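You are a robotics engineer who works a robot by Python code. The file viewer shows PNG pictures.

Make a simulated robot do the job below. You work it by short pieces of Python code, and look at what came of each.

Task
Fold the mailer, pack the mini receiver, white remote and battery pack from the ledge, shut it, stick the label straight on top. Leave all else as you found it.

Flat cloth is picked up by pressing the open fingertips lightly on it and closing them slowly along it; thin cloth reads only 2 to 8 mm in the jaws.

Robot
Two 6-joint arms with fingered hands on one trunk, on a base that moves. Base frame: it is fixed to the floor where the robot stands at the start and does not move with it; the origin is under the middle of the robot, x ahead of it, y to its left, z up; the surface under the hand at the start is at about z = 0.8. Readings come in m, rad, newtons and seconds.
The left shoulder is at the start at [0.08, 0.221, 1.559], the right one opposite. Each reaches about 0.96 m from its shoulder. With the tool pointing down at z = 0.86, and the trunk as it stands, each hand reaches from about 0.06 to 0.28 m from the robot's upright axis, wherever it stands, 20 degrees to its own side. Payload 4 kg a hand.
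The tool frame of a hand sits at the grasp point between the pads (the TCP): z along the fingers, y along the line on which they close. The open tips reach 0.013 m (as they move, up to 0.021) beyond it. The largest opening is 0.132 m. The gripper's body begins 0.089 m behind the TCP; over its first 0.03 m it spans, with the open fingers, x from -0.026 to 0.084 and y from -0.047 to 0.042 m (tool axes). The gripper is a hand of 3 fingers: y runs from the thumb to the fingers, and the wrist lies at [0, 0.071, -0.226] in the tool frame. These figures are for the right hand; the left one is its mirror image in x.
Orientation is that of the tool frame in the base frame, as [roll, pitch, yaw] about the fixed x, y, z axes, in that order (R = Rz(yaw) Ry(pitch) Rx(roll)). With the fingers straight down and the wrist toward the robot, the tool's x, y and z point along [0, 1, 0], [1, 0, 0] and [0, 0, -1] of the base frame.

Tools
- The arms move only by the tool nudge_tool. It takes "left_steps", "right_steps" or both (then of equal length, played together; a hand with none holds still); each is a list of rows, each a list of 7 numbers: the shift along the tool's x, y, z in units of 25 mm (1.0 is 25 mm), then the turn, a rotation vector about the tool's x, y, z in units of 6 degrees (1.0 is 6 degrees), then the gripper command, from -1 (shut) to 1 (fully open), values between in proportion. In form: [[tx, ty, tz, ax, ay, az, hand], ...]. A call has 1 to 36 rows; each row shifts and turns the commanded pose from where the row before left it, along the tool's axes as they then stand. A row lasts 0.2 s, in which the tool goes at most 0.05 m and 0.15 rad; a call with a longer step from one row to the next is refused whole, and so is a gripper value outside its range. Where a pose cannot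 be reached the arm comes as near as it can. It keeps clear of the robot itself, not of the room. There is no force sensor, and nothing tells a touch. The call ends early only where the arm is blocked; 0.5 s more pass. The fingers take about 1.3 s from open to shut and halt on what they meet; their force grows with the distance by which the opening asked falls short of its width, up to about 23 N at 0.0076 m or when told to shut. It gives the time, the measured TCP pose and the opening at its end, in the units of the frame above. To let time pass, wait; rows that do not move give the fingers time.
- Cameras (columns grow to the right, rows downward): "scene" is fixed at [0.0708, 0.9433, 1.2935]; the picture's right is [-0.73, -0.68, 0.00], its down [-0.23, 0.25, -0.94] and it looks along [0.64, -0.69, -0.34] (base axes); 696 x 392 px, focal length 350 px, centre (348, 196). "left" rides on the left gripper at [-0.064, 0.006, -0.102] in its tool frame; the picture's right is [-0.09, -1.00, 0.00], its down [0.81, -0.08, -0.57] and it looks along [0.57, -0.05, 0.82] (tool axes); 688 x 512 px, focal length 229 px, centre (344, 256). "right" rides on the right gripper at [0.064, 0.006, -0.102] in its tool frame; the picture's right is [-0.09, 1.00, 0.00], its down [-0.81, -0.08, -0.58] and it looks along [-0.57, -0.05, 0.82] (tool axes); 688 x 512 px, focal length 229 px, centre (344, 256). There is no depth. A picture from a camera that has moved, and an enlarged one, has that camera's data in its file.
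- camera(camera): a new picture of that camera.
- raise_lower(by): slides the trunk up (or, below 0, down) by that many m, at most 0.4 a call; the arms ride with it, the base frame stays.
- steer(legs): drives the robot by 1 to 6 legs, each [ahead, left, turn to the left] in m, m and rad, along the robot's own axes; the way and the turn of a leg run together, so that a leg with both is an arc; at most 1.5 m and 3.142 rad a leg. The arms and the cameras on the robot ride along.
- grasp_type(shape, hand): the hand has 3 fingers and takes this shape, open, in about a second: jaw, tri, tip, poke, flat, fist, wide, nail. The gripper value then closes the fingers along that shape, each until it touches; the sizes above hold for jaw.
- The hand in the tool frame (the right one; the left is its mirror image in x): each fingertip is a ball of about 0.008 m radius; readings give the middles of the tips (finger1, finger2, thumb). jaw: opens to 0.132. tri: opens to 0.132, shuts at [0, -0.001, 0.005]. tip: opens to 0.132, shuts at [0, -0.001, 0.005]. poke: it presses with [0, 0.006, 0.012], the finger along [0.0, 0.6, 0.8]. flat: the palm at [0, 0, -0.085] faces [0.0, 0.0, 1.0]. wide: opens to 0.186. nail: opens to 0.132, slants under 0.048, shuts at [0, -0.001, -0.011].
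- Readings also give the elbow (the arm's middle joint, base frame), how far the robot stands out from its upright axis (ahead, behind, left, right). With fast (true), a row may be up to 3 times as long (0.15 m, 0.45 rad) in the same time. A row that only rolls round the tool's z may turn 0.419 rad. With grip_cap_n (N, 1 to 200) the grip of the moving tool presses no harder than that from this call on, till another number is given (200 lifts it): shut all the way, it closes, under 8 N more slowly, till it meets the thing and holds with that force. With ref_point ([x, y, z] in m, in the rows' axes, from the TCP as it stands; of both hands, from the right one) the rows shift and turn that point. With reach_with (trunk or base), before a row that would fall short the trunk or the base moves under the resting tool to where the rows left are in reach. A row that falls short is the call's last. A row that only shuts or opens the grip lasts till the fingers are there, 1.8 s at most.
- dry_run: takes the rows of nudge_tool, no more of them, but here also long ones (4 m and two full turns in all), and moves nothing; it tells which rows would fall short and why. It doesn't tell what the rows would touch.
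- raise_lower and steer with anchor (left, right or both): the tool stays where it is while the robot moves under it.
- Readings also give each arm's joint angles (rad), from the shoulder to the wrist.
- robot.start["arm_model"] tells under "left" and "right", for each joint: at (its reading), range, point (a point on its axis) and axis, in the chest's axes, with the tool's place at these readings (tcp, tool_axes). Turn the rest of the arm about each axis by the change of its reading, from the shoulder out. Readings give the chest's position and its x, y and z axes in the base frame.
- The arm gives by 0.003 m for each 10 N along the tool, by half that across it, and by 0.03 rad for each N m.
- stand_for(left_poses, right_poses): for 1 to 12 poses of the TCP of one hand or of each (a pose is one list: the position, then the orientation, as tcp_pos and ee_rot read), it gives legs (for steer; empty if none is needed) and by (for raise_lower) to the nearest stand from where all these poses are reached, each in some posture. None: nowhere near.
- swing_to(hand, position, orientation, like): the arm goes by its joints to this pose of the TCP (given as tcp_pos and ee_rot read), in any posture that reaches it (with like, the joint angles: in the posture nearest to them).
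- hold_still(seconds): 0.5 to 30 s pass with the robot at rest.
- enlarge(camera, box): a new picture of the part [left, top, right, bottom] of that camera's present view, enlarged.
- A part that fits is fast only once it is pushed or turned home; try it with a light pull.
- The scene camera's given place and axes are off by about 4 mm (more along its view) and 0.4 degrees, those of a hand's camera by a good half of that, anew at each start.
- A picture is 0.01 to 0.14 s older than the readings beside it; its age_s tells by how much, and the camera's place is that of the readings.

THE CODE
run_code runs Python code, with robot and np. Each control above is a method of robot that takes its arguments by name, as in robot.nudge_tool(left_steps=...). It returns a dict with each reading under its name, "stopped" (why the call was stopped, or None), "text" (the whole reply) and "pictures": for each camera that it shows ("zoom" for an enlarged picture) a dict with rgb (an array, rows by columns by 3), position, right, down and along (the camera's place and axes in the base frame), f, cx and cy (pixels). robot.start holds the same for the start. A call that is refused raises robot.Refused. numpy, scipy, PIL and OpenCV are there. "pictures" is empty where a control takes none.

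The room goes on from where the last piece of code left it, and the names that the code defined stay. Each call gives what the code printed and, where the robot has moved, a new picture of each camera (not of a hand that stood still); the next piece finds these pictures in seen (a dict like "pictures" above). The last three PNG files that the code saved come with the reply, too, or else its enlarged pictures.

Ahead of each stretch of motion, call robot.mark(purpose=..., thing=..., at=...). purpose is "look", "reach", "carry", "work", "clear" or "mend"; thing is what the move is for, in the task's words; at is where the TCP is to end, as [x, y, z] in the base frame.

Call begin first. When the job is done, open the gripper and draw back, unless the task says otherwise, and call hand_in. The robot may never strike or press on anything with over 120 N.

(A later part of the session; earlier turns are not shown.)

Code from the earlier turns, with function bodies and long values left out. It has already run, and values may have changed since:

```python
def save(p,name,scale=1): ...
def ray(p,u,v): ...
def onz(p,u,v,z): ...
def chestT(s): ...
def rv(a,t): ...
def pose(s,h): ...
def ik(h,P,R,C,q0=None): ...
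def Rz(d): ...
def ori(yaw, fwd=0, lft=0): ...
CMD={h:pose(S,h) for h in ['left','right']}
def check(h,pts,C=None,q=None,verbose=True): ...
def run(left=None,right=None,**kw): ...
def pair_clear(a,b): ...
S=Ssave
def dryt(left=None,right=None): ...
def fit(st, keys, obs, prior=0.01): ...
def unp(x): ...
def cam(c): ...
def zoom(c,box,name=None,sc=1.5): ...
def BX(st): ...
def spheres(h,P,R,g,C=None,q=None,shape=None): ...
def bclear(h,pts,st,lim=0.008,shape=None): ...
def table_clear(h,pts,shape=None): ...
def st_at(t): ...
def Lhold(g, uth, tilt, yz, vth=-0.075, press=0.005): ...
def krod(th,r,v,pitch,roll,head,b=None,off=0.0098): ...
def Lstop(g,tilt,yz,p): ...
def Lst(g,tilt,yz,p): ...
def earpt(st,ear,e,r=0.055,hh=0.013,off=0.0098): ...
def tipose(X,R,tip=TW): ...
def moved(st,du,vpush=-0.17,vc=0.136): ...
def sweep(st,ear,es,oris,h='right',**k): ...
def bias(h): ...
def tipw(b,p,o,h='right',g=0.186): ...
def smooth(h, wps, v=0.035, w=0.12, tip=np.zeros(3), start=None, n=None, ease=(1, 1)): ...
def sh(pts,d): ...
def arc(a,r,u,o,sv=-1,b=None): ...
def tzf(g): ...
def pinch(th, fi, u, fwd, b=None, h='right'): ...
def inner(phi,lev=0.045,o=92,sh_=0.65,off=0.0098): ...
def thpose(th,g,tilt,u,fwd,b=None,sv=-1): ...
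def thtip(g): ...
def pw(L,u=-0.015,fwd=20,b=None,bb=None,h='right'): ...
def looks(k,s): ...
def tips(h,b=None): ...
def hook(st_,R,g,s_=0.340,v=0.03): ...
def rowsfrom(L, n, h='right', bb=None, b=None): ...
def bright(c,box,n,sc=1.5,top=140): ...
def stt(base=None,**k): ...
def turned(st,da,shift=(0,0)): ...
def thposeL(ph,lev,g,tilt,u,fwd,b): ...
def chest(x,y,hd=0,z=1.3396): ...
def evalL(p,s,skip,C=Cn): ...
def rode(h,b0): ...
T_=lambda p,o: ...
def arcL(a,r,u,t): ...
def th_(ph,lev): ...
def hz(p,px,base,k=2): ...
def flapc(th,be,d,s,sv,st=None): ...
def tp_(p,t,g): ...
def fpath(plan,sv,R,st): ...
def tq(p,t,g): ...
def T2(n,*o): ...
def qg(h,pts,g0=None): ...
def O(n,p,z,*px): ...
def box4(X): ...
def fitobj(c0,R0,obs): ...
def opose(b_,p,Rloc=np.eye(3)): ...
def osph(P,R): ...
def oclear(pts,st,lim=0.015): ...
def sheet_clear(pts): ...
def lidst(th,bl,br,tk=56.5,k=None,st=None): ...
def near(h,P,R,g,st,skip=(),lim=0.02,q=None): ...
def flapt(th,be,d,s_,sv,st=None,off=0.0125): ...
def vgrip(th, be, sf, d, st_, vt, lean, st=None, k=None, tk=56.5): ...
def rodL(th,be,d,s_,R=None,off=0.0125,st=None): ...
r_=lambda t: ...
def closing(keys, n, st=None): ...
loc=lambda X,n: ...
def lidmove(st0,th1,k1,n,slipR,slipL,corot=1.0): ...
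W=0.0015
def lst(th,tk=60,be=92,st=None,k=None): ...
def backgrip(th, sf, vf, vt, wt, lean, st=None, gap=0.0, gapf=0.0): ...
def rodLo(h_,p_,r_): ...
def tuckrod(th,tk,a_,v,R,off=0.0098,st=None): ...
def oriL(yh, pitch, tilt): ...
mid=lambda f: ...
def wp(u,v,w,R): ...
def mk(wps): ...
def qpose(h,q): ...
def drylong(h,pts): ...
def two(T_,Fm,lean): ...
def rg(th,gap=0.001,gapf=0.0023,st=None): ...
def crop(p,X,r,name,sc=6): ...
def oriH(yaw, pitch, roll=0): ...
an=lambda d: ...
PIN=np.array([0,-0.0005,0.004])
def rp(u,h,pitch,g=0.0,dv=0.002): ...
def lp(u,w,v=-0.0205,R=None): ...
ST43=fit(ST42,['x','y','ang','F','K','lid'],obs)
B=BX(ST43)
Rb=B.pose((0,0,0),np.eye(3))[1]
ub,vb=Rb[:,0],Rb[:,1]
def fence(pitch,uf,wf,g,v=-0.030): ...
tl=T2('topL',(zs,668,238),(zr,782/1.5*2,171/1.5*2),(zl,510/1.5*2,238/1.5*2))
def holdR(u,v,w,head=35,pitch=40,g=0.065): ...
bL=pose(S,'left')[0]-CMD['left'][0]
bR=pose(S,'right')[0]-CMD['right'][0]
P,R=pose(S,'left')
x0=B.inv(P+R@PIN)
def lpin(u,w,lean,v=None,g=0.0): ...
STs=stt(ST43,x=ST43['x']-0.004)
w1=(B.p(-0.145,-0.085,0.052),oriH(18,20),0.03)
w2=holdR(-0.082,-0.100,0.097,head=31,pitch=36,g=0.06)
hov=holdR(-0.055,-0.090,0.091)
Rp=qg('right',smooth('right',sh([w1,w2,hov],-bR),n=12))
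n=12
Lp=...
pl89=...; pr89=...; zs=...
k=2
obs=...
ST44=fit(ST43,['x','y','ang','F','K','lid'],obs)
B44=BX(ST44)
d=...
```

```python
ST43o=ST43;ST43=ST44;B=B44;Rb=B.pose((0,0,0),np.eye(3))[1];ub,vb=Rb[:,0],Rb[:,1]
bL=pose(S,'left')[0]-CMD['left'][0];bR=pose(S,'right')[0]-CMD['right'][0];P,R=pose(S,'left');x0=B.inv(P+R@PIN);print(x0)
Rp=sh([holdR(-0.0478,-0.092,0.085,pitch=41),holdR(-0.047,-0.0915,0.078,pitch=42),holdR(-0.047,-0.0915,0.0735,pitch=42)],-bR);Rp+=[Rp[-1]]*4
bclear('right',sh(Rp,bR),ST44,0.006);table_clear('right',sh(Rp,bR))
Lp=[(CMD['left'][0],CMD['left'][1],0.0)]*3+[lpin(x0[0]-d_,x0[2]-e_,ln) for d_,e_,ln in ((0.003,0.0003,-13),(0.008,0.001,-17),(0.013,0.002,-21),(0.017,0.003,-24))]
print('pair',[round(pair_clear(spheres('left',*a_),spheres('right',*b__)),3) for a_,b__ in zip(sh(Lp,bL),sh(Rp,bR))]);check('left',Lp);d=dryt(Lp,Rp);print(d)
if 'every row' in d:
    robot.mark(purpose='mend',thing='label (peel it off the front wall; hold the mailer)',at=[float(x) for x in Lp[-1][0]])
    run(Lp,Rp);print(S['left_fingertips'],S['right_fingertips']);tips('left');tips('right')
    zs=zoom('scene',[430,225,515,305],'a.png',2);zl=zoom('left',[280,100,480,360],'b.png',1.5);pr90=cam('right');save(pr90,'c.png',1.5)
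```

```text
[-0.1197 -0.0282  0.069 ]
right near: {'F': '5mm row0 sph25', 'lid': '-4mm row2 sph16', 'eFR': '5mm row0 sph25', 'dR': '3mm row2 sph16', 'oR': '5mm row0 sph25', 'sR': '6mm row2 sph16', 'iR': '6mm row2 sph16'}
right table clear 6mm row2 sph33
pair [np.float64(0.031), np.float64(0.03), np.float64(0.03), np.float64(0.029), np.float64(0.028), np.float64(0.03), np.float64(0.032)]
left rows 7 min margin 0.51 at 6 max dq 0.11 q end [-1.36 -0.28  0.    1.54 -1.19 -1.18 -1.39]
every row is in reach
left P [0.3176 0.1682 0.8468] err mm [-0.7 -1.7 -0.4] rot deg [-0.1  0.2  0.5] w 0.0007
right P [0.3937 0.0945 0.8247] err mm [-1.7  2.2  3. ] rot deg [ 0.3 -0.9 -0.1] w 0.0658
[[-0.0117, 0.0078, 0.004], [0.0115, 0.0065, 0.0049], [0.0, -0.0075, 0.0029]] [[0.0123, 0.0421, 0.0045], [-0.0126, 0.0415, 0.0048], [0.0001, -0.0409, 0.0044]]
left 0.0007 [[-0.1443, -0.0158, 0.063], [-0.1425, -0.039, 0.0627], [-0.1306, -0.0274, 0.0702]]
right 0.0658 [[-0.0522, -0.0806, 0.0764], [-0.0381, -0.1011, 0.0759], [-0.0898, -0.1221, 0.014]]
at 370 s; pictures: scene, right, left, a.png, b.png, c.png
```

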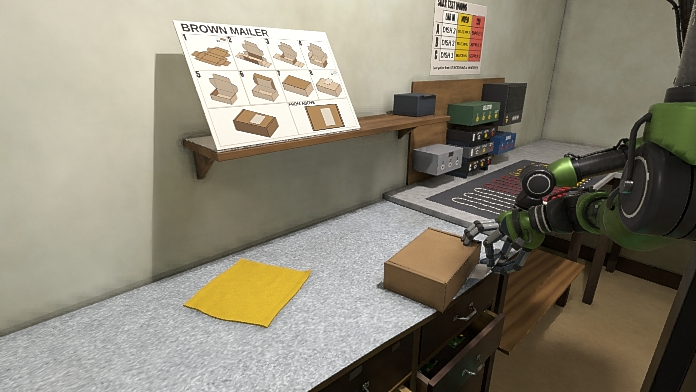

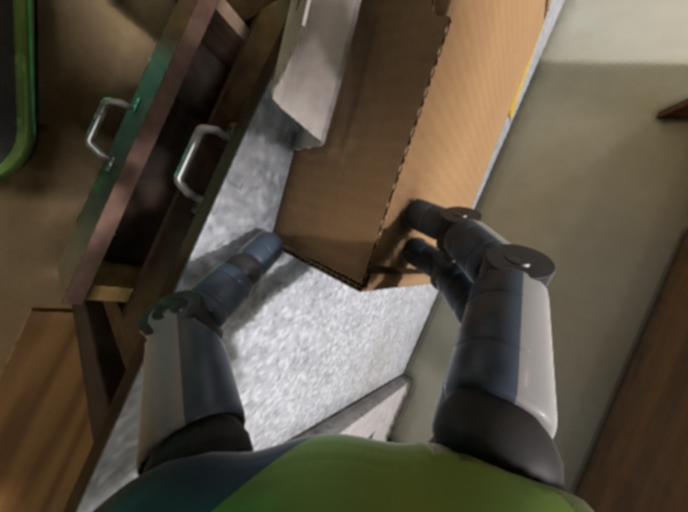

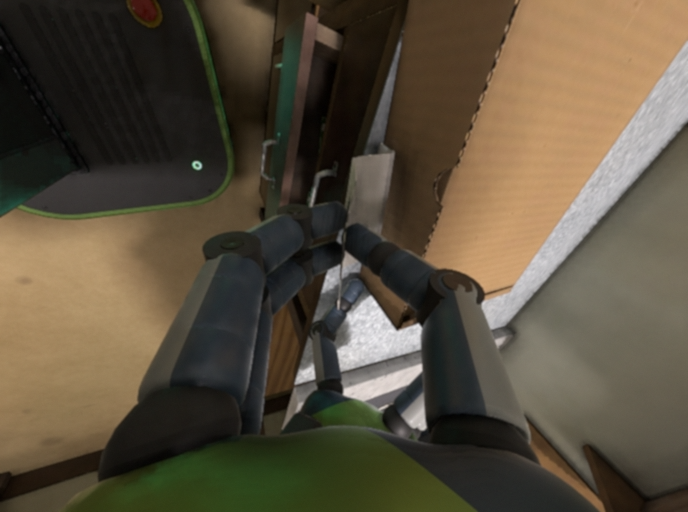

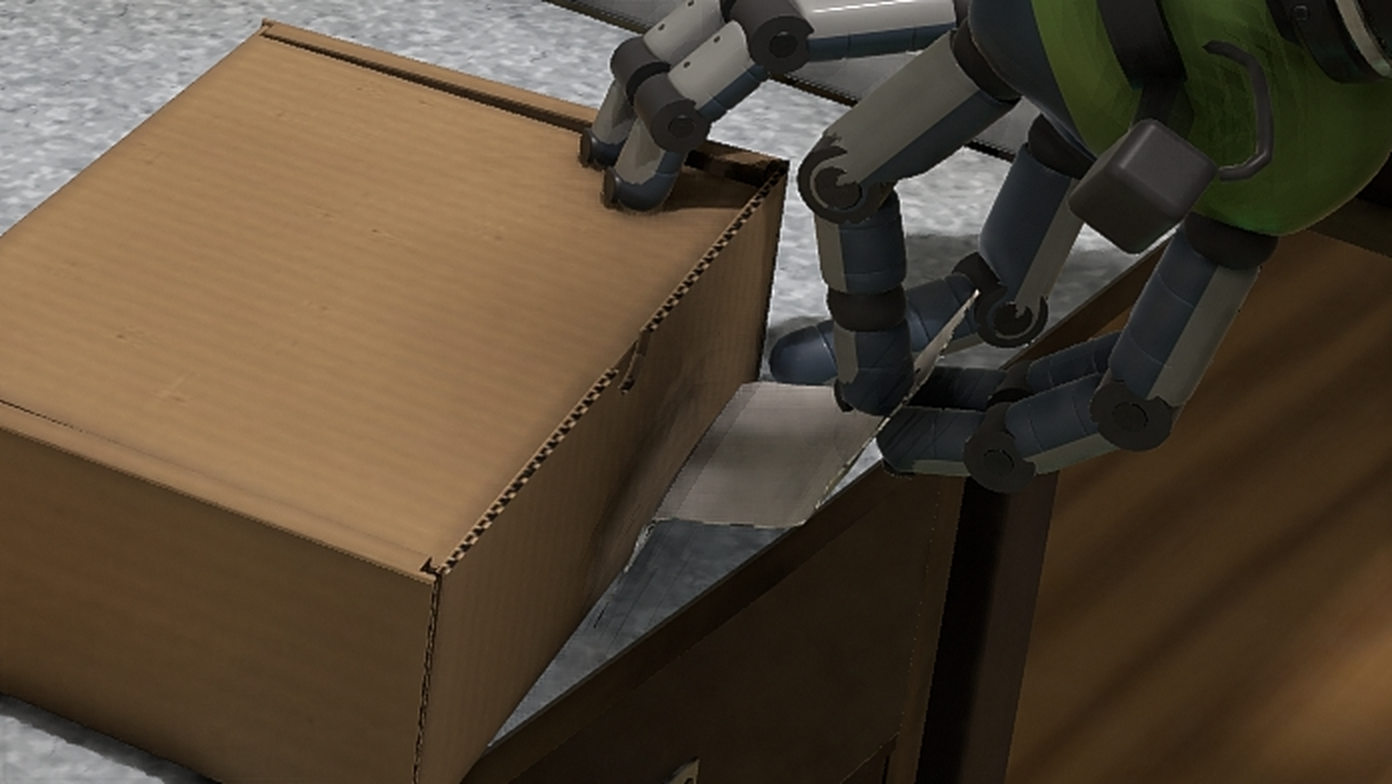

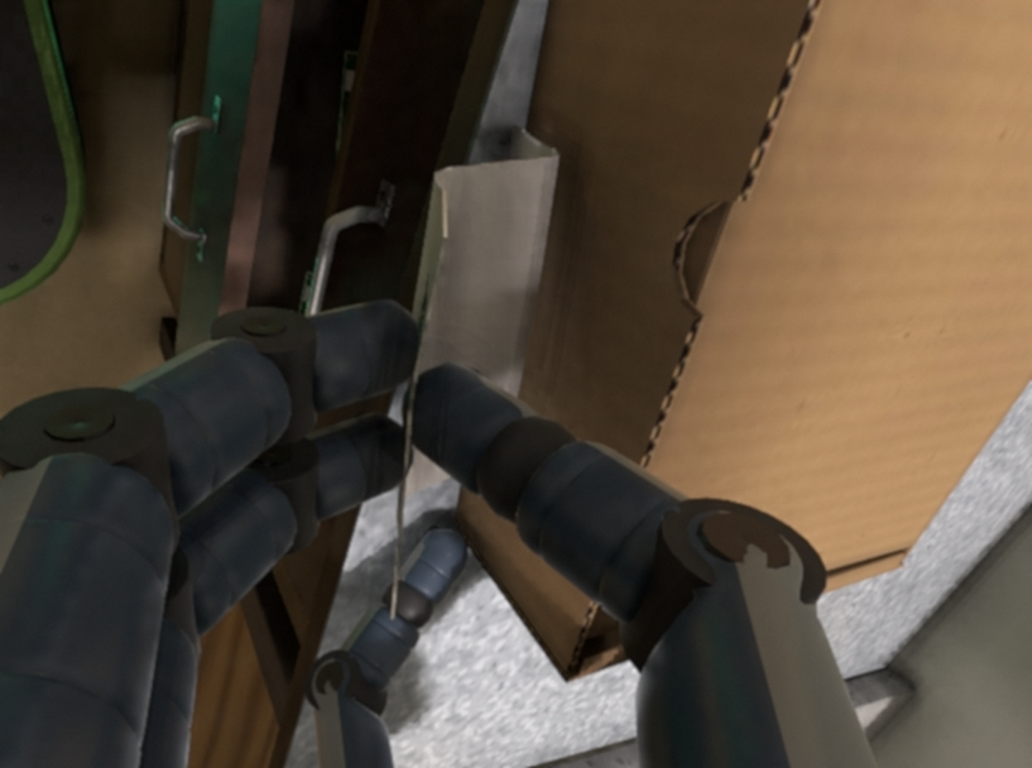

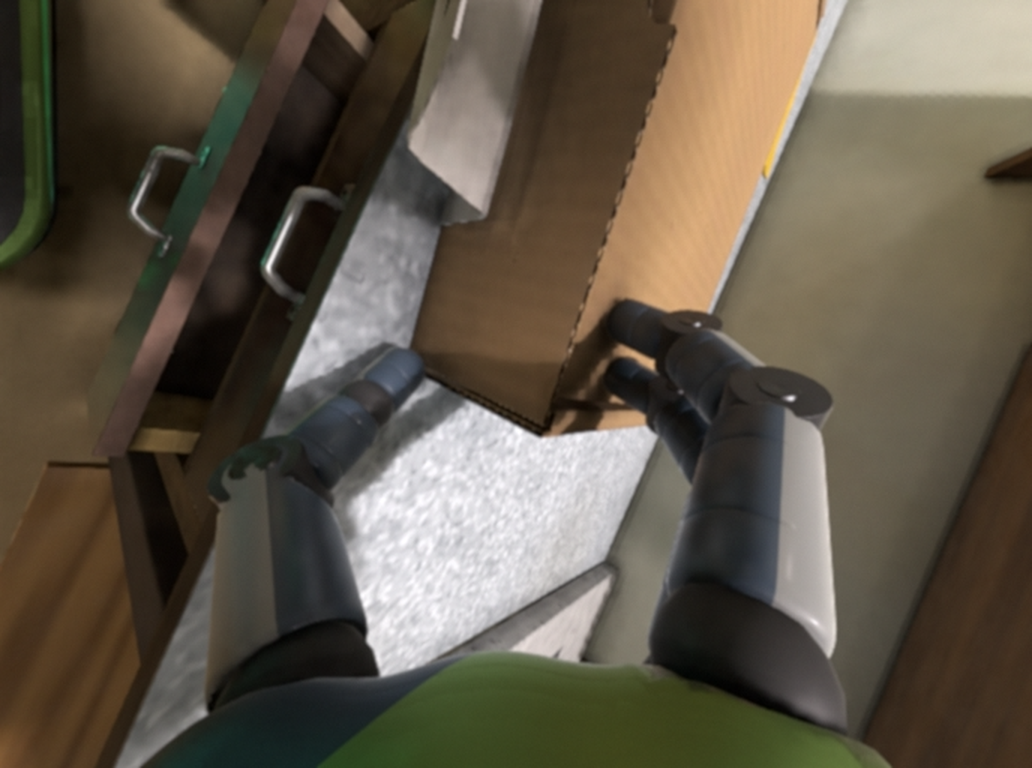

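```python
bL=pose(S,'left')[0]-CMD['left'][0];P,R=pose(S,'left');x0=B.inv(P+R@PIN);print(x0)
Lp=[lpin(u,w,ln) for u,w,ln in ((-0.141,0.066,-22),(-0.147,0.066,-19),(-0.153,0.067,-16),(-0.158,0.070,-13),(-0.160,0.078,-10),(-0.158,0.093,-6),(-0.152,0.111,-2),(-0.148,0.122,0))]
spR=spheres('right',*pose(S,'right'),0.065);print('pair',[round(pair_clear(spheres('left',*a_),spR),3) for a_ in sh(Lp,bL)]);check('left',Lp);d=dryt(Lp);print(d)
if 'every row' in d:
    robot.mark(purpose='mend',thing='label (peel it off the front wall)',at=[float(x) for x in Lp[-1][0]])
    run(Lp);print(S['left_fingertips'],S['right_fingertips']);tips('left');tips('right')
    zs=zoom('scene',[430,215,530,310],'a.png',2);zl=zoom('left',[260,100,480,360],'b.png',1.5);pr91=cam('right');save(pr91,'c.png',1.5)
```

```text
[-0.1366 -0.0275  0.0663]
pair [np.float64(0.033), np.float64(0.034), np.float64(0.035), np.float64(0.036), np.float64(0.035), np.float64(0.031), np.float64(0.03), np.float64(0.031)]
left rows 8 min margin 0.52 at 0 max dq 0.14 q end [-1.09 -0.28  0.    1.84 -0.62 -1.22 -2.01]
every row is in reach
left P [0.3064 0.1695 0.9043] err mm [-2.1  0.6  0.9] rot deg [-0.2  0.1  0.1] w 0.0007
[[-0.0117, 0.0078, 0.004], [0.0115, 0.0065, 0.0049], [0.0, -0.0075, 0.0029]] [[0.0119, 0.0415, 0.0044], [-0.0121, 0.0411, 0.0054], [0.0001, -0.0409, 0.0044]]
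left 0.0007 [[-0.1575, -0.0133, 0.1233], [-0.1562, -0.0365, 0.1225], [-0.1422, -0.025, 0.1244]]
right 0.0644 [[-0.0523, -0.0822, 0.0768], [-0.0381, -0.1016, 0.076], [-0.0894, -0.123, 0.0145]]
at 372 s; pictures: scene, left, a.png, b.png, c.png
```

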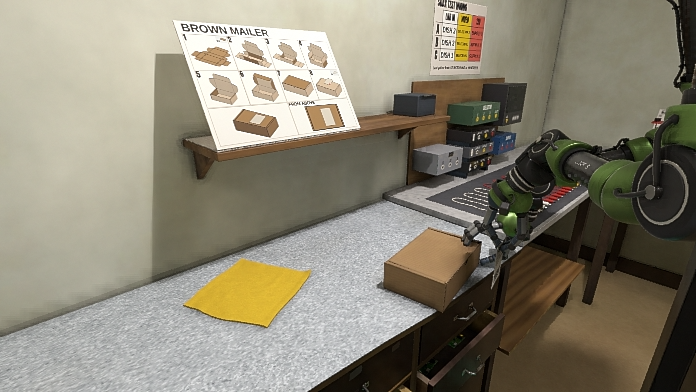

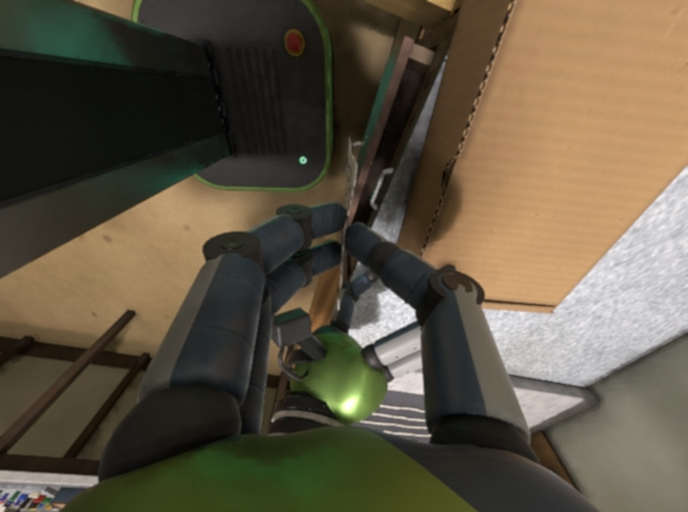

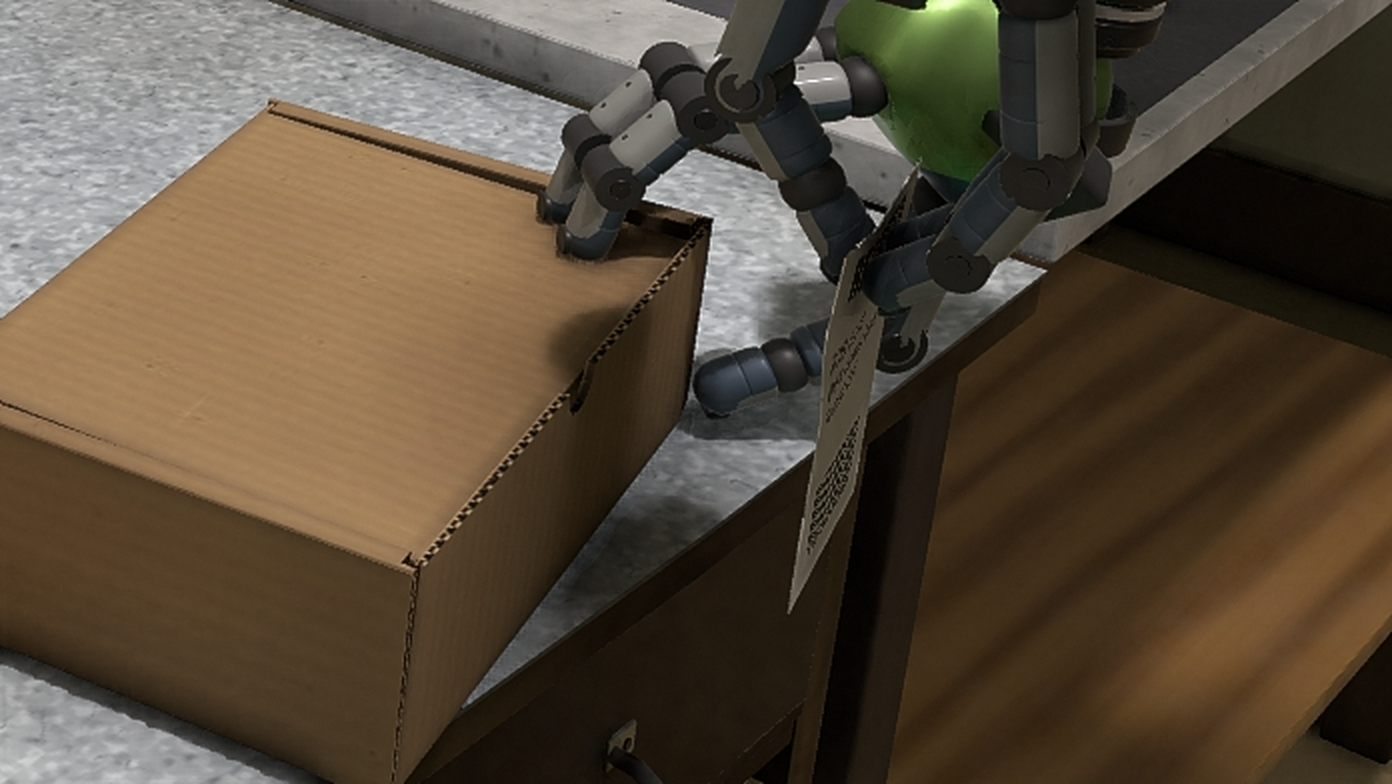

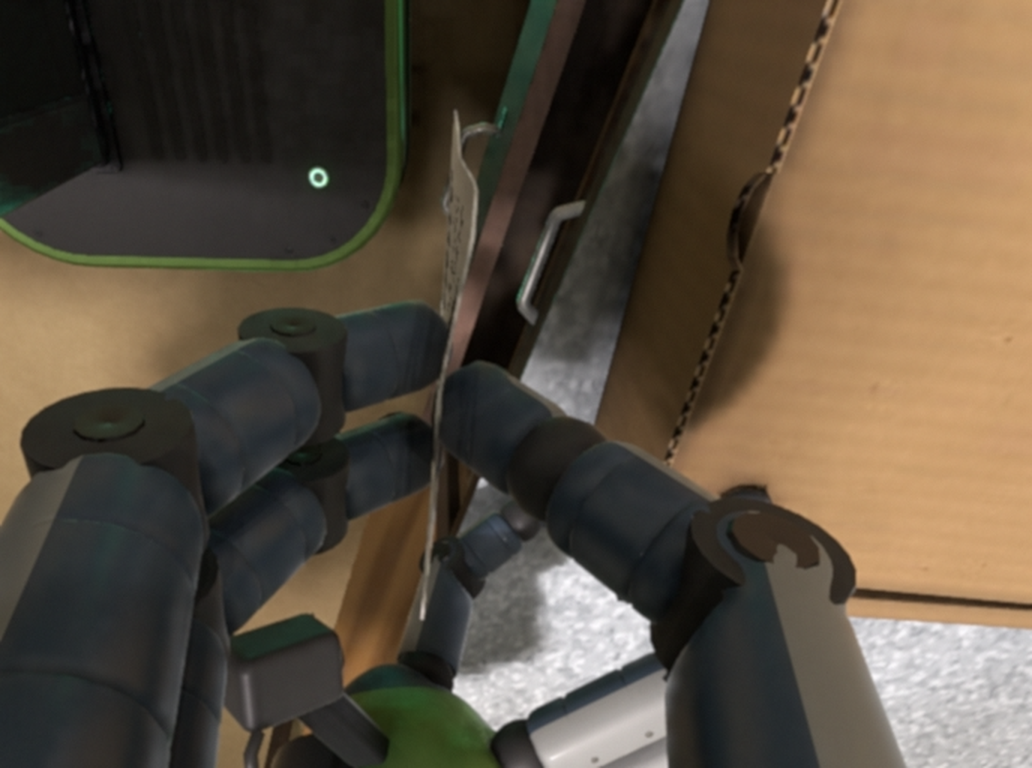

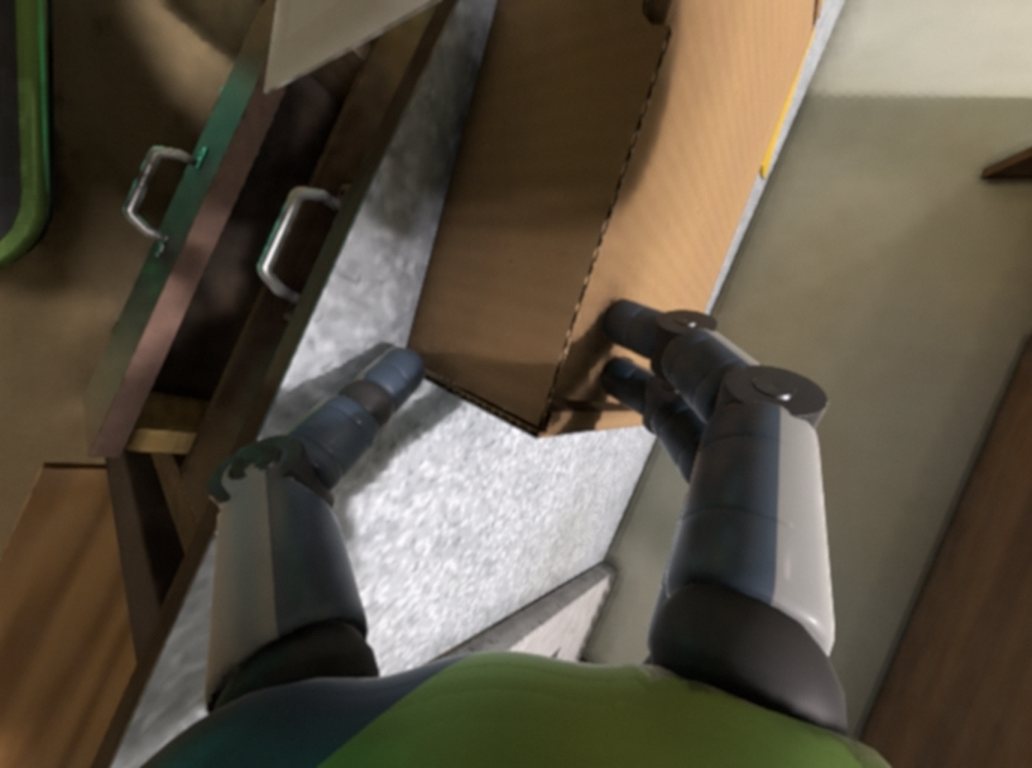

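```python
from scipy.optimize import minimize
def elast(a0,h=None,L=0.079,Lr=0.022,Lg=0.053,n=20,x0=None):
    # clamp angle a0 (deg below level); returns points (reach, drop) from the pinch; floor at drop=h, no friction
    ds=L/n;a0=np.radians(a0)
    def P_(a): return np.c_[np.r_[0,Lr*np.cos(a0)+np.r_[0,np.cumsum(ds*np.cos(a))]],np.r_[0,Lr*np.sin(a0)+np.r_[0,np.cumsum(ds*np.sin(a))]]]
    def E(a):
        d=np.diff(np.r_[a0,a]);d[0]*=np.sqrt(2);p=P_(a)[1:,1];return (0.5*Lg**3*(d**2).sum()/ds-ds*((p[1:]+p[:-1])/2).sum())*1e3
    cons=[{'type':'ineq','fun':lambda a:(h-P_(a)[2:,1])*100}] if h else []
    so=minimize(E,np.linspace(a0,a0*0.3 if h else a0,n) if x0 is None else x0,constraints=cons,method='SLSQP',options={'maxiter':500,'ftol':1e-10});return P_(so.x),np.degrees(so.x)
p,a=elast(9,L=0.072,Lr=0.030);print('check droop',p[-1].round(4),a[[0,5,10,-1]].round(0))
for a0 in (50,55):
    p,a=elast(a0);print(a0,'free',p[-1].round(4),a[-1].round(0))
    for h in (0.08,0.07,0.06,0.05,0.045,0.04,0.035,0.03,0.025):
        p,a=elast(a0,h);print('   h',h,'reach %.4f tip angle %.0f flat %.3f'%(p[-1,0],a[-1],(np.abs(a)<2).sum()*0.079/20))
bl=T2('botL',(zs,789,613),(zl,456/1.5*2,110/1.5*2));br=T2('botR',(zs,853,512),(pr91,266/1.5*2,92/1.5*2));P,R=pose(S,'left');print(((bl-P)@R).round(4),((br-P)@R).round(4))
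```

```text
check droop [0.0944 0.0352] [11. 22. 28. 30.]
50 free [0.052 0.086] 65.0
   h 0.08 reach 0.0616 tip angle 52 flat 0.000
   h 0.07 reach 0.0722 tip angle 36 flat 0.000
   h 0.06 reach 0.0792 tip angle 22 flat 0.000
   h 0.05 reach 0.0837 tip angle 9 flat 0.000
   h 0.045 reach 0.0853 tip angle 4 flat 0.000
   h 0.04 reach 0.0866 tip angle -0 flat 0.016
   h 0.035 reach 0.0881 tip angle 0 flat 0.028
   h 0.03 reach 0.0896 tip angle 0 flat 0.043
   h 0.025 reach 0.0910 tip angle -0 flat 0.055
55 free [0.046  0.0894] 68.0
   h 0.08 reach 0.0615 tip angle 48 flat 0.000
   h 0.07 reach 0.0712 tip angle 32 flat 0.000
   h 0.06 reach 0.0776 tip angle 18 flat 0.000
   h 0.05 reach 0.0818 tip angle 6 flat 0.000
   h 0.045 reach 0.0832 tip angle -0 flat 0.012
   h 0.04 reach 0.0849 tip angle 0 flat 0.024
   h 0.035 reach 0.0865 tip angle -0 flat 0.036
   h 0.03 reach 0.0881 tip angle -0 flat 0.047
   h 0.025 reach 0.0896 tip angle -0 flat 0.059
botL [0.3047 0.204  0.8005] [0.2 0.2]
botR [0.3145 0.1326 0.796 ] [1.1 1.1]
[-0.0348 -0.0021  0.1037] [ 0.0372 -0.0046  0.1084]
at 372 s; pictures: none, as the robot has not moved
```

```python
bL=pose(S,'left')[0]-CMD['left'][0];P,R=pose(S,'left');x0=B.inv(P+R@PIN);print(x0);C=chestT(S);qL=np.array(S['left_joint angles'])
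bL=np.array([-0.0015,-0.001,0.001])
wps=[lpin(-0.135,0.175,5,-0.023),lpin(-0.095,0.208,16,-0.021),lpin(-0.04,0.200,31,-0.021),lpin(-0.0085,0.174,38,-0.021)]
Lp=smooth('left',wps,v=0.02,w=0.08,tip=PIN);spR=spheres('right',*pose(S,'right'),0.065);q=qL
for p in sh(Lp,bL):
    q,m=ik('left',p[0],p[1],C,q);zz=Rb.T@p[1][:,2];a0=np.degrees(np.arctan2(-zz[2],-zz[0]));pts,_=elast(a0,n=10);X=B.inv(p[0]+p[1]@PIN)
    lab=np.array([[*B.p(X[0]-r_,X[1]+dv,X[2]-d_),0.001] for r_,d_ in pts for dv in (-0.037,0,0.039)])
    print(X.round(3),'tip',(X[[0,2]]-pts[-1]).round(3),'m%.2f'%m,'label-right %.3f'%pair_clear(lab,spR),'pair %.3f'%pair_clear(spheres('left',*p,q=q),spR))
fin=lpin(0.032,0.072+0.03,38,-0.021);print(ik('left',fin[0],fin[1],C,q));d=dryt(Lp+smooth('left',[fin],start=Lp[-1]));print(d)
```

```text
[-0.1492 -0.025   0.1233]
[-0.148 -0.026  0.134] tip [-0.149  0.033] m0.69 label-right 0.026 pair 0.037
[-0.144 -0.025  0.154] tip [-0.147  0.053] m0.63 label-right 0.028 pair 0.044
[-0.137 -0.023  0.171] tip [-0.143  0.07 ] m0.60 label-right 0.032 pair 0.055
[-0.127 -0.022  0.187] tip [-0.138  0.086] m0.58 label-right 0.037 pair 0.068
[-0.111 -0.021  0.201] tip [-0.128  0.102] m0.52 label-right 0.045 pair 0.085
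[-0.095 -0.021  0.208] tip [-0.116  0.109] m0.46 label-right 0.043 pair 0.092
[-0.079 -0.021  0.207] tip [-0.106  0.11 ] m0.42 label-right 0.036 pair 0.091
[-0.062 -0.021  0.205] tip [-0.095  0.11 ] m0.39 label-right 0.030 pair 0.088
[-0.046 -0.021  0.202] tip [-0.085  0.109] m0.37 label-right 0.027 pair 0.087
[-0.031 -0.021  0.195] tip [-0.074  0.105] m0.37 label-right 0.023 pair 0.087
[-0.016 -0.021  0.182] tip [-0.063  0.093] m0.35 label-right 0.018 pair 0.084
[-0.008 -0.021  0.174] tip [-0.058  0.087] m0.34 label-right 0.017 pair 0.083
(array([-0.5149,  0.506 ,  0.    ,  0.793 , -0.0136, -1.2709, -2.6942]), np.float64(0.15095783739783653))
every row is in reach
at 372 s; pictures: scene
```

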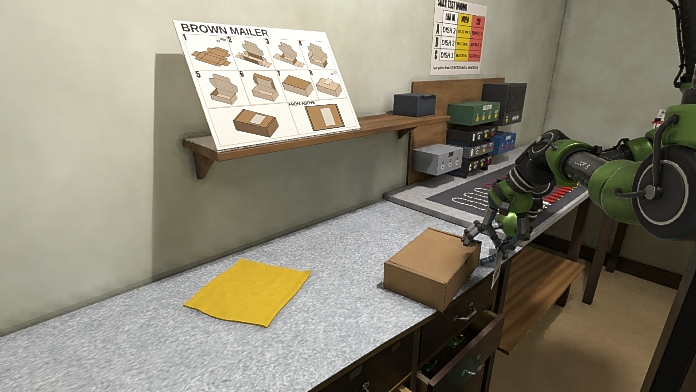

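```python
robot.mark(purpose='mend',thing='label (carry it back over the lid)',at=[float(x) for x in Lp[-1][0]])
run(Lp);print(S['left_fingertips']);tips('left')
zs=zoom('scene',[405,205,490,270],'a.png',2);pl92=cam('left');save(pl92,'b.png',2);pr92=cam('right');save(pr92,'c.png',2)
```

```text
left P [0.4491 0.1896 0.9524] err mm [-0.9  0.4 -1.1] rot deg [0.  0.1 0.3] w 0.0
[[-0.0117, 0.0078, 0.004], [0.0115, 0.0065, 0.0049], [0.0, -0.0075, 0.0029]]
left 0.0 [[-0.0143, -0.008, 0.1771], [-0.0137, -0.0312, 0.1755], [-0.0015, -0.0197, 0.1685]]
at 375 s; pictures: scene, left, a.png, b.png, c.png
```

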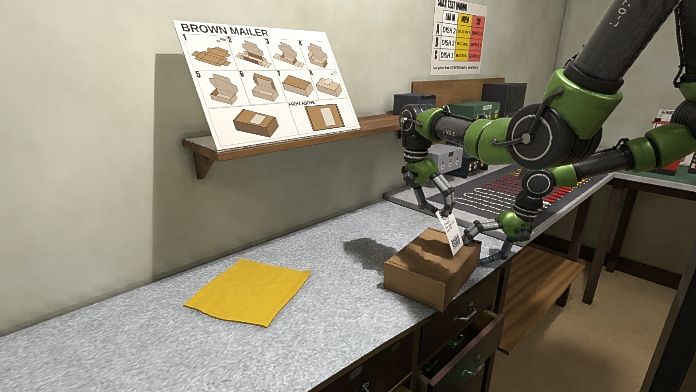

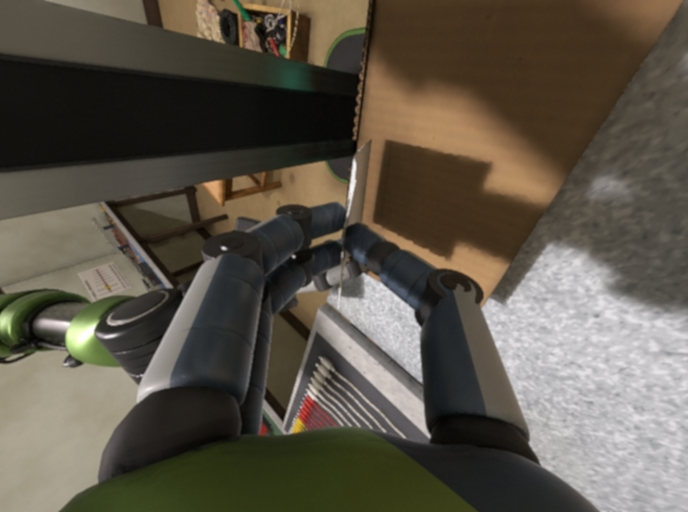

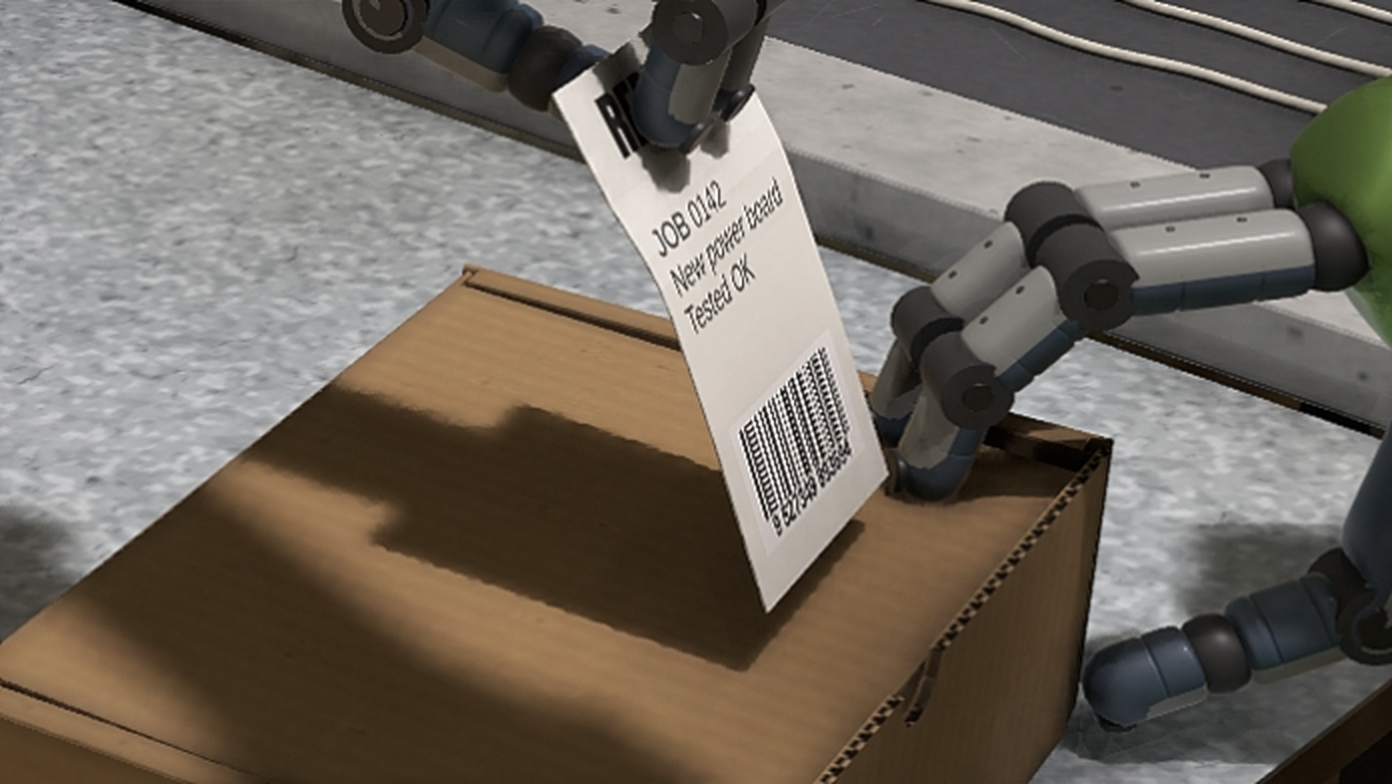

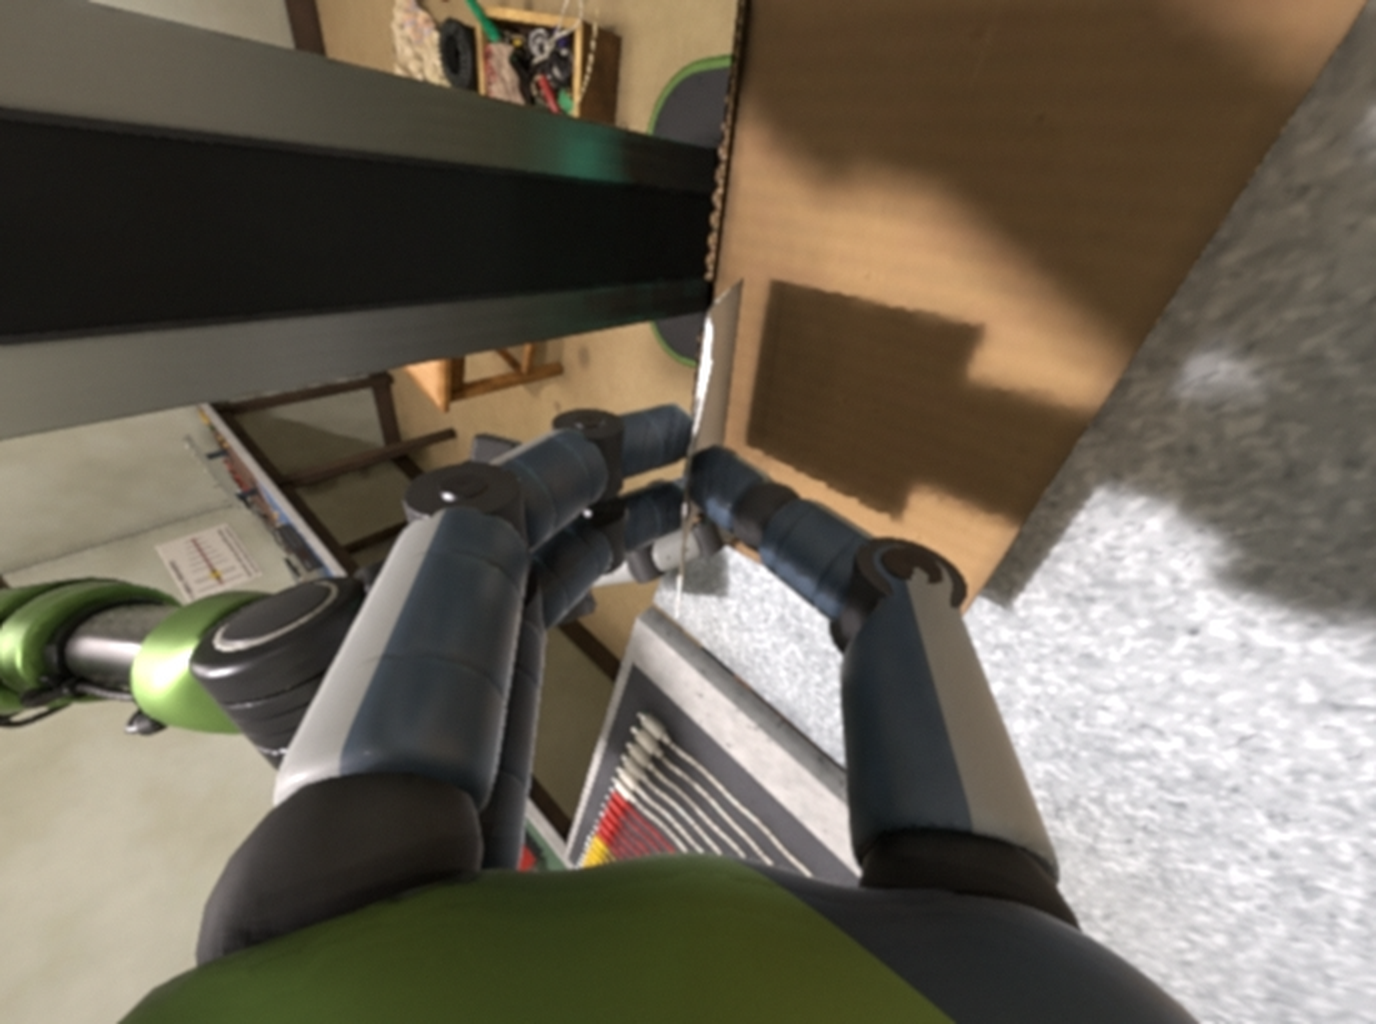

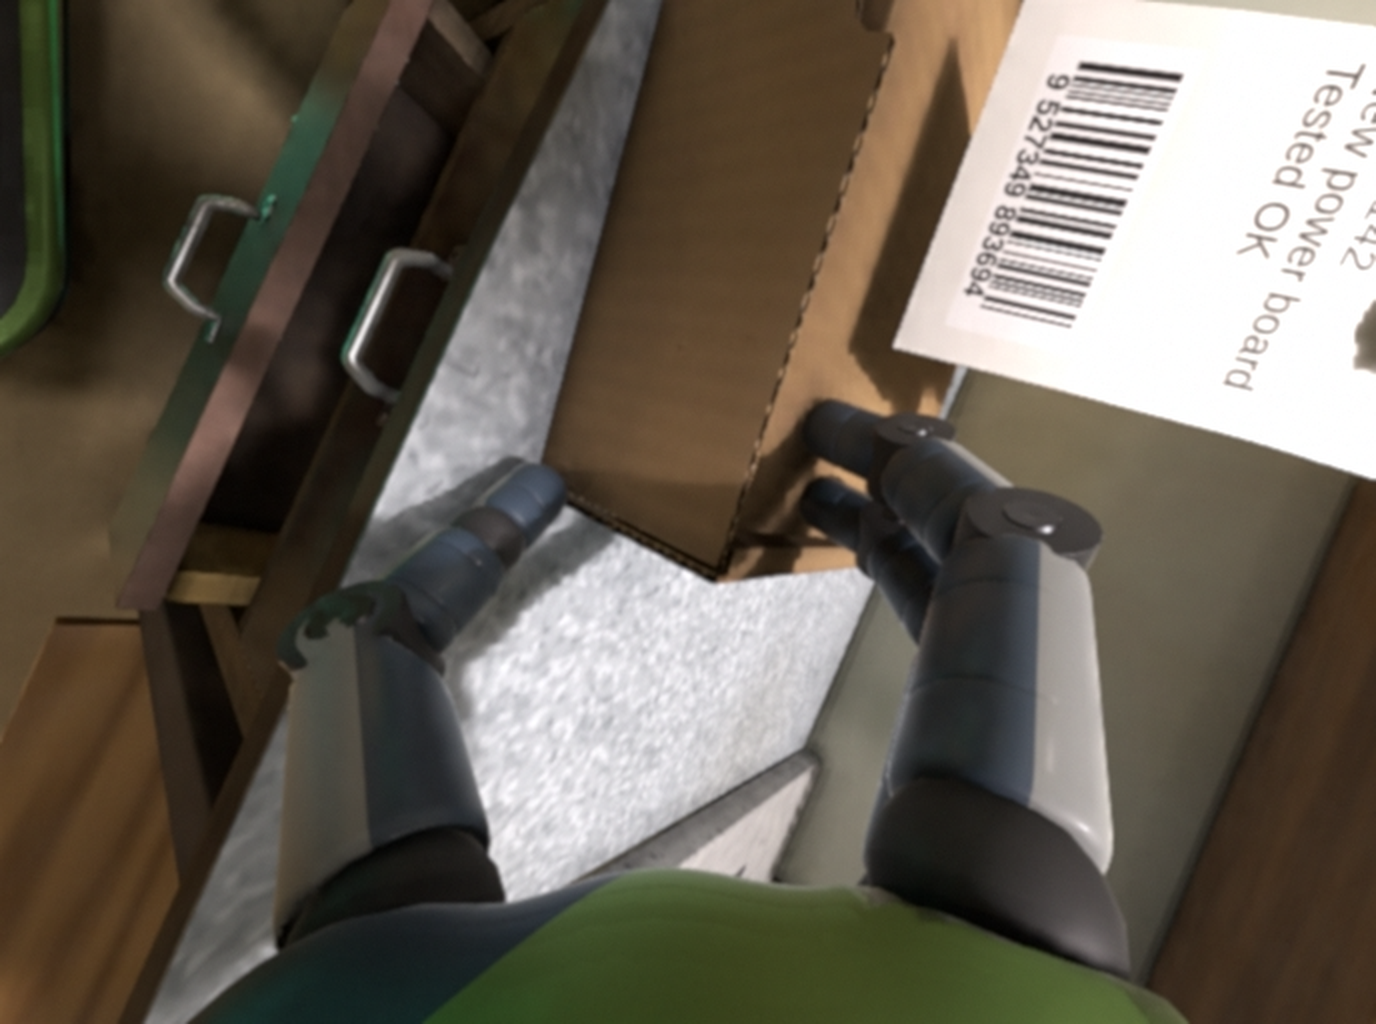

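```python
k=2
obs=[(zs,k,'oR',(0.077,-0.196,-W),(466,266)),(zs,k,'oR',(-0.077,-0.196,-W),(1112,440)),(zs,k,'F',(-0.1495,0.0105,0),(897,700)),(zs,k,'lid',((0.1495,0.112,-W),(0.298,0.112,-W)),(100,721)),(zs,k,'lid',((0.1495,0.112,-W),(0.1495,-0.112,-W)),(200,486)),
(pl92,k,'lid',((0.1495,0.112,-W),(0.1495,-0.112,-W)),(1370,5)),(pl92,k,'lid',((0.1495,0.112,-W),(0.1495,-0.112,-W)),(1095,414)),(pl92,k,'lid',((0.1495,0.112,-W),(0.1495,-0.112,-W)),(1020,528)),(pl92,k,'F',((-0.1495,0.1195,0),(-0.1495,0.02,0)),(738,20)),(pl92,k,'F',(-0.1495,0.0105,0),(708,279)),
(pr92,k,'oR',(-0.077,-0.196,-W),(716,582)),(pr92,k,'F',(-0.1495,-0.0105,0),(890,34)),(pr92,k,'F',((-0.0765,0.12,-W),(-0.0765,-0.12,-W)),(600,240))]
ST45=fit(ST44,['x','y','ang','F','K'],obs);B5=BX(ST45)
bl=T2('botL',(zs,766,613),(pl92,743,279));br=T2('botR',(zs,890,474),(pr92,893,346));print(B5.inv(bl).round(4),B5.inv(br).round(4),'edge',an(bl-br)-90-ST45['ang'])
zb=(bl[2]+br[2])/2
for nm,p,pxs in (('scene',zs,((766,613),(890,474))),('left',pl92,((743,279),(722,440))),('right',pr92,((1020,3),(893,346)))):
    X=[B5.inv(onz(p,a_/2,b__/2,zb)) for a_,b__ in pxs];print(nm,np.round(X,4).tolist(),round(an(X[0]-X[1])-90,1))
for nm,p,pxs in (('shadow front',pl92,((773,281),(748,443))),('shadow left',pl92,((984,325),(773,281))),('shadow right',pl92,((897,517),(748,443))),('scene sh front',zs,((745,670),(865,523))),('scene sh left',zs,((372,543),(745,670)))):
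    X=[B5.inv(onz(p,a_/2,b__/2,0.8465)) for a_,b__ in pxs];print(nm,np.round(X,4).tolist(),round(an(X[0]-X[1]),1))
tl=T2('topL',(zs,552,95),(pl92,706,335));print(B5.inv(tl).round(4));P,R=pose(S,'left');print(B5.inv(P+R@PIN).round(4),((bl-P)@R).round(4),((br-P)@R).round(4))
o,d=ray(zs,552/2,95/2);
for v_ in (0.014,0.018,0.022): print(v_,B5.inv(o+d*((B5.p(0,v_,0)-o)@vb)/(d@vb)).round(4))
```

```text
{'x': 0.4532, 'y': 0.21, 'ang': 5.6, 'F': 87.4, 'K': 91.7} res mm [0.9 1.7 0.8 1.7 0.1 0.7 0.1 0.1 0.2 1.8 1.  1.7 0.4]
botL [0.3989 0.219  0.8606] [0.9 0.9]
botR [0.408  0.1471 0.8605] [0.2 0.2]
[-0.0532  0.0143  0.0836] [-0.0511 -0.0581  0.0835] edge 1.608123048550537
scene [[-0.0528, 0.0155, 0.0836], [-0.0513, -0.0576, 0.0836]] 1.1
left [[-0.0541, 0.0138, 0.0836], [-0.0516, -0.0573, 0.0836]] 2.0
right [[-0.049, 0.0211, 0.0836], [-0.0507, -0.0581, 0.0836]] -1.2
shadow front [[-0.0479, 0.0134, 0.0695], [-0.0444, -0.0608, 0.0695]] 92.7
shadow left [[0.0337, 0.0142, 0.0695], [-0.0479, 0.0134, 0.0695]] 0.6
shadow right [[0.0339, -0.0661, 0.0695], [-0.0444, -0.0608, 0.0695]] -3.8
scene sh front [[-0.0498, 0.0157, 0.0695], [-0.0467, -0.0593, 0.0695]] 92.4
scene sh left [[0.0349, 0.0124, 0.0695], [-0.0498, 0.0157, 0.0695]] -2.3
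topL [0.4516 0.2285 0.9618] [0.2 0.2]
[0.0001 0.0186 0.1848]
[-0.0082 -0.0199  0.1719] [-0.0346 -0.0199  0.1011] [ 0.0378 -0.0209  0.1003]
0.014 [0.0022 0.014  0.1827]
0.018 [0.0005 0.018  0.1844]
0.022 [-0.0011  0.022   0.1862]
at 375 s; pictures: none, as the robot has not moved
```

```python
ST43=ST45;B=B5;Rb=B.pose((0,0,0),np.eye(3))[1];ub,vb=Rb[:,0],Rb[:,1]
bL=pose(S,'left')[0]-CMD['left'][0];P,R=pose(S,'left');x0=B.inv(P+R@PIN)
RC=Rz(-1.8)@rv(ub,np.radians(0.7))@CMD['left'][1];WL=0.0698;UN=-0.0585
def lay(h,du=0.0,R=None,dv=0.0,a0=57):
    R=RC if R is None else R;r_=elast(a0,h)[0][-1,0] if h<0.0895 else elast(a0)[0][-1,0];return (B.p(UN+r_+du,x0[1]+dv,WL+h)-R@PIN-bL,R,0.0)
Lp=[lay(h) for h in (0.097,0.0905,0.086,0.080,0.073,0.066,0.061,0.058)];Lp[0]=(Lp[0][0]+ub*0.002,Lp[0][1],0.0)
print([B.inv(p[0]+bL+p[1]@PIN).round(4) for p in Lp]);d=dryt(Lp);print(d)
if 'every row' in d:
    robot.mark(purpose='mend',thing='label (lay its near end on the lid)',at=[float(x) for x in Lp[-1][0]])
    run(Lp);print(S['left_fingertips']);tips('left')
    zs=zoom('scene',[405,212,490,272],'a.png',2);zl=zoom('left',[290,40,590,320],'b.png',2);pr93=cam('right');save(pr93,'c.png',2)
```

```text
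[array([-0.013 , -0.0199,  0.1668]), array([-0.015 , -0.0199,  0.1603]), array([-0.0056, -0.0199,  0.1558]), array([ 0.0027, -0.0199,  0.1498]), array([ 0.0098, -0.0199,  0.1428]), array([ 0.015 , -0.0199,  0.1358]), array([ 0.0179, -0.0199,  0.1308]), array([ 0.0194, -0.0199,  0.1278])]
every row is in reach
left P [0.476  0.1907 0.9093] err mm [-1.4 -1.1 -0. ] rot deg [-0.1  0.3  0.1] w 0.0
[[-0.0117, 0.0078, 0.004], [0.0115, 0.0065, 0.0049], [0.0, -0.008, 0.0039]]
left 0.0 [[0.0125, -0.0095, 0.1341], [0.0124, -0.0327, 0.1324], [0.0246, -0.0214, 0.1243]]
at 377 s; pictures: scene, left, a.png, b.png, c.png
```

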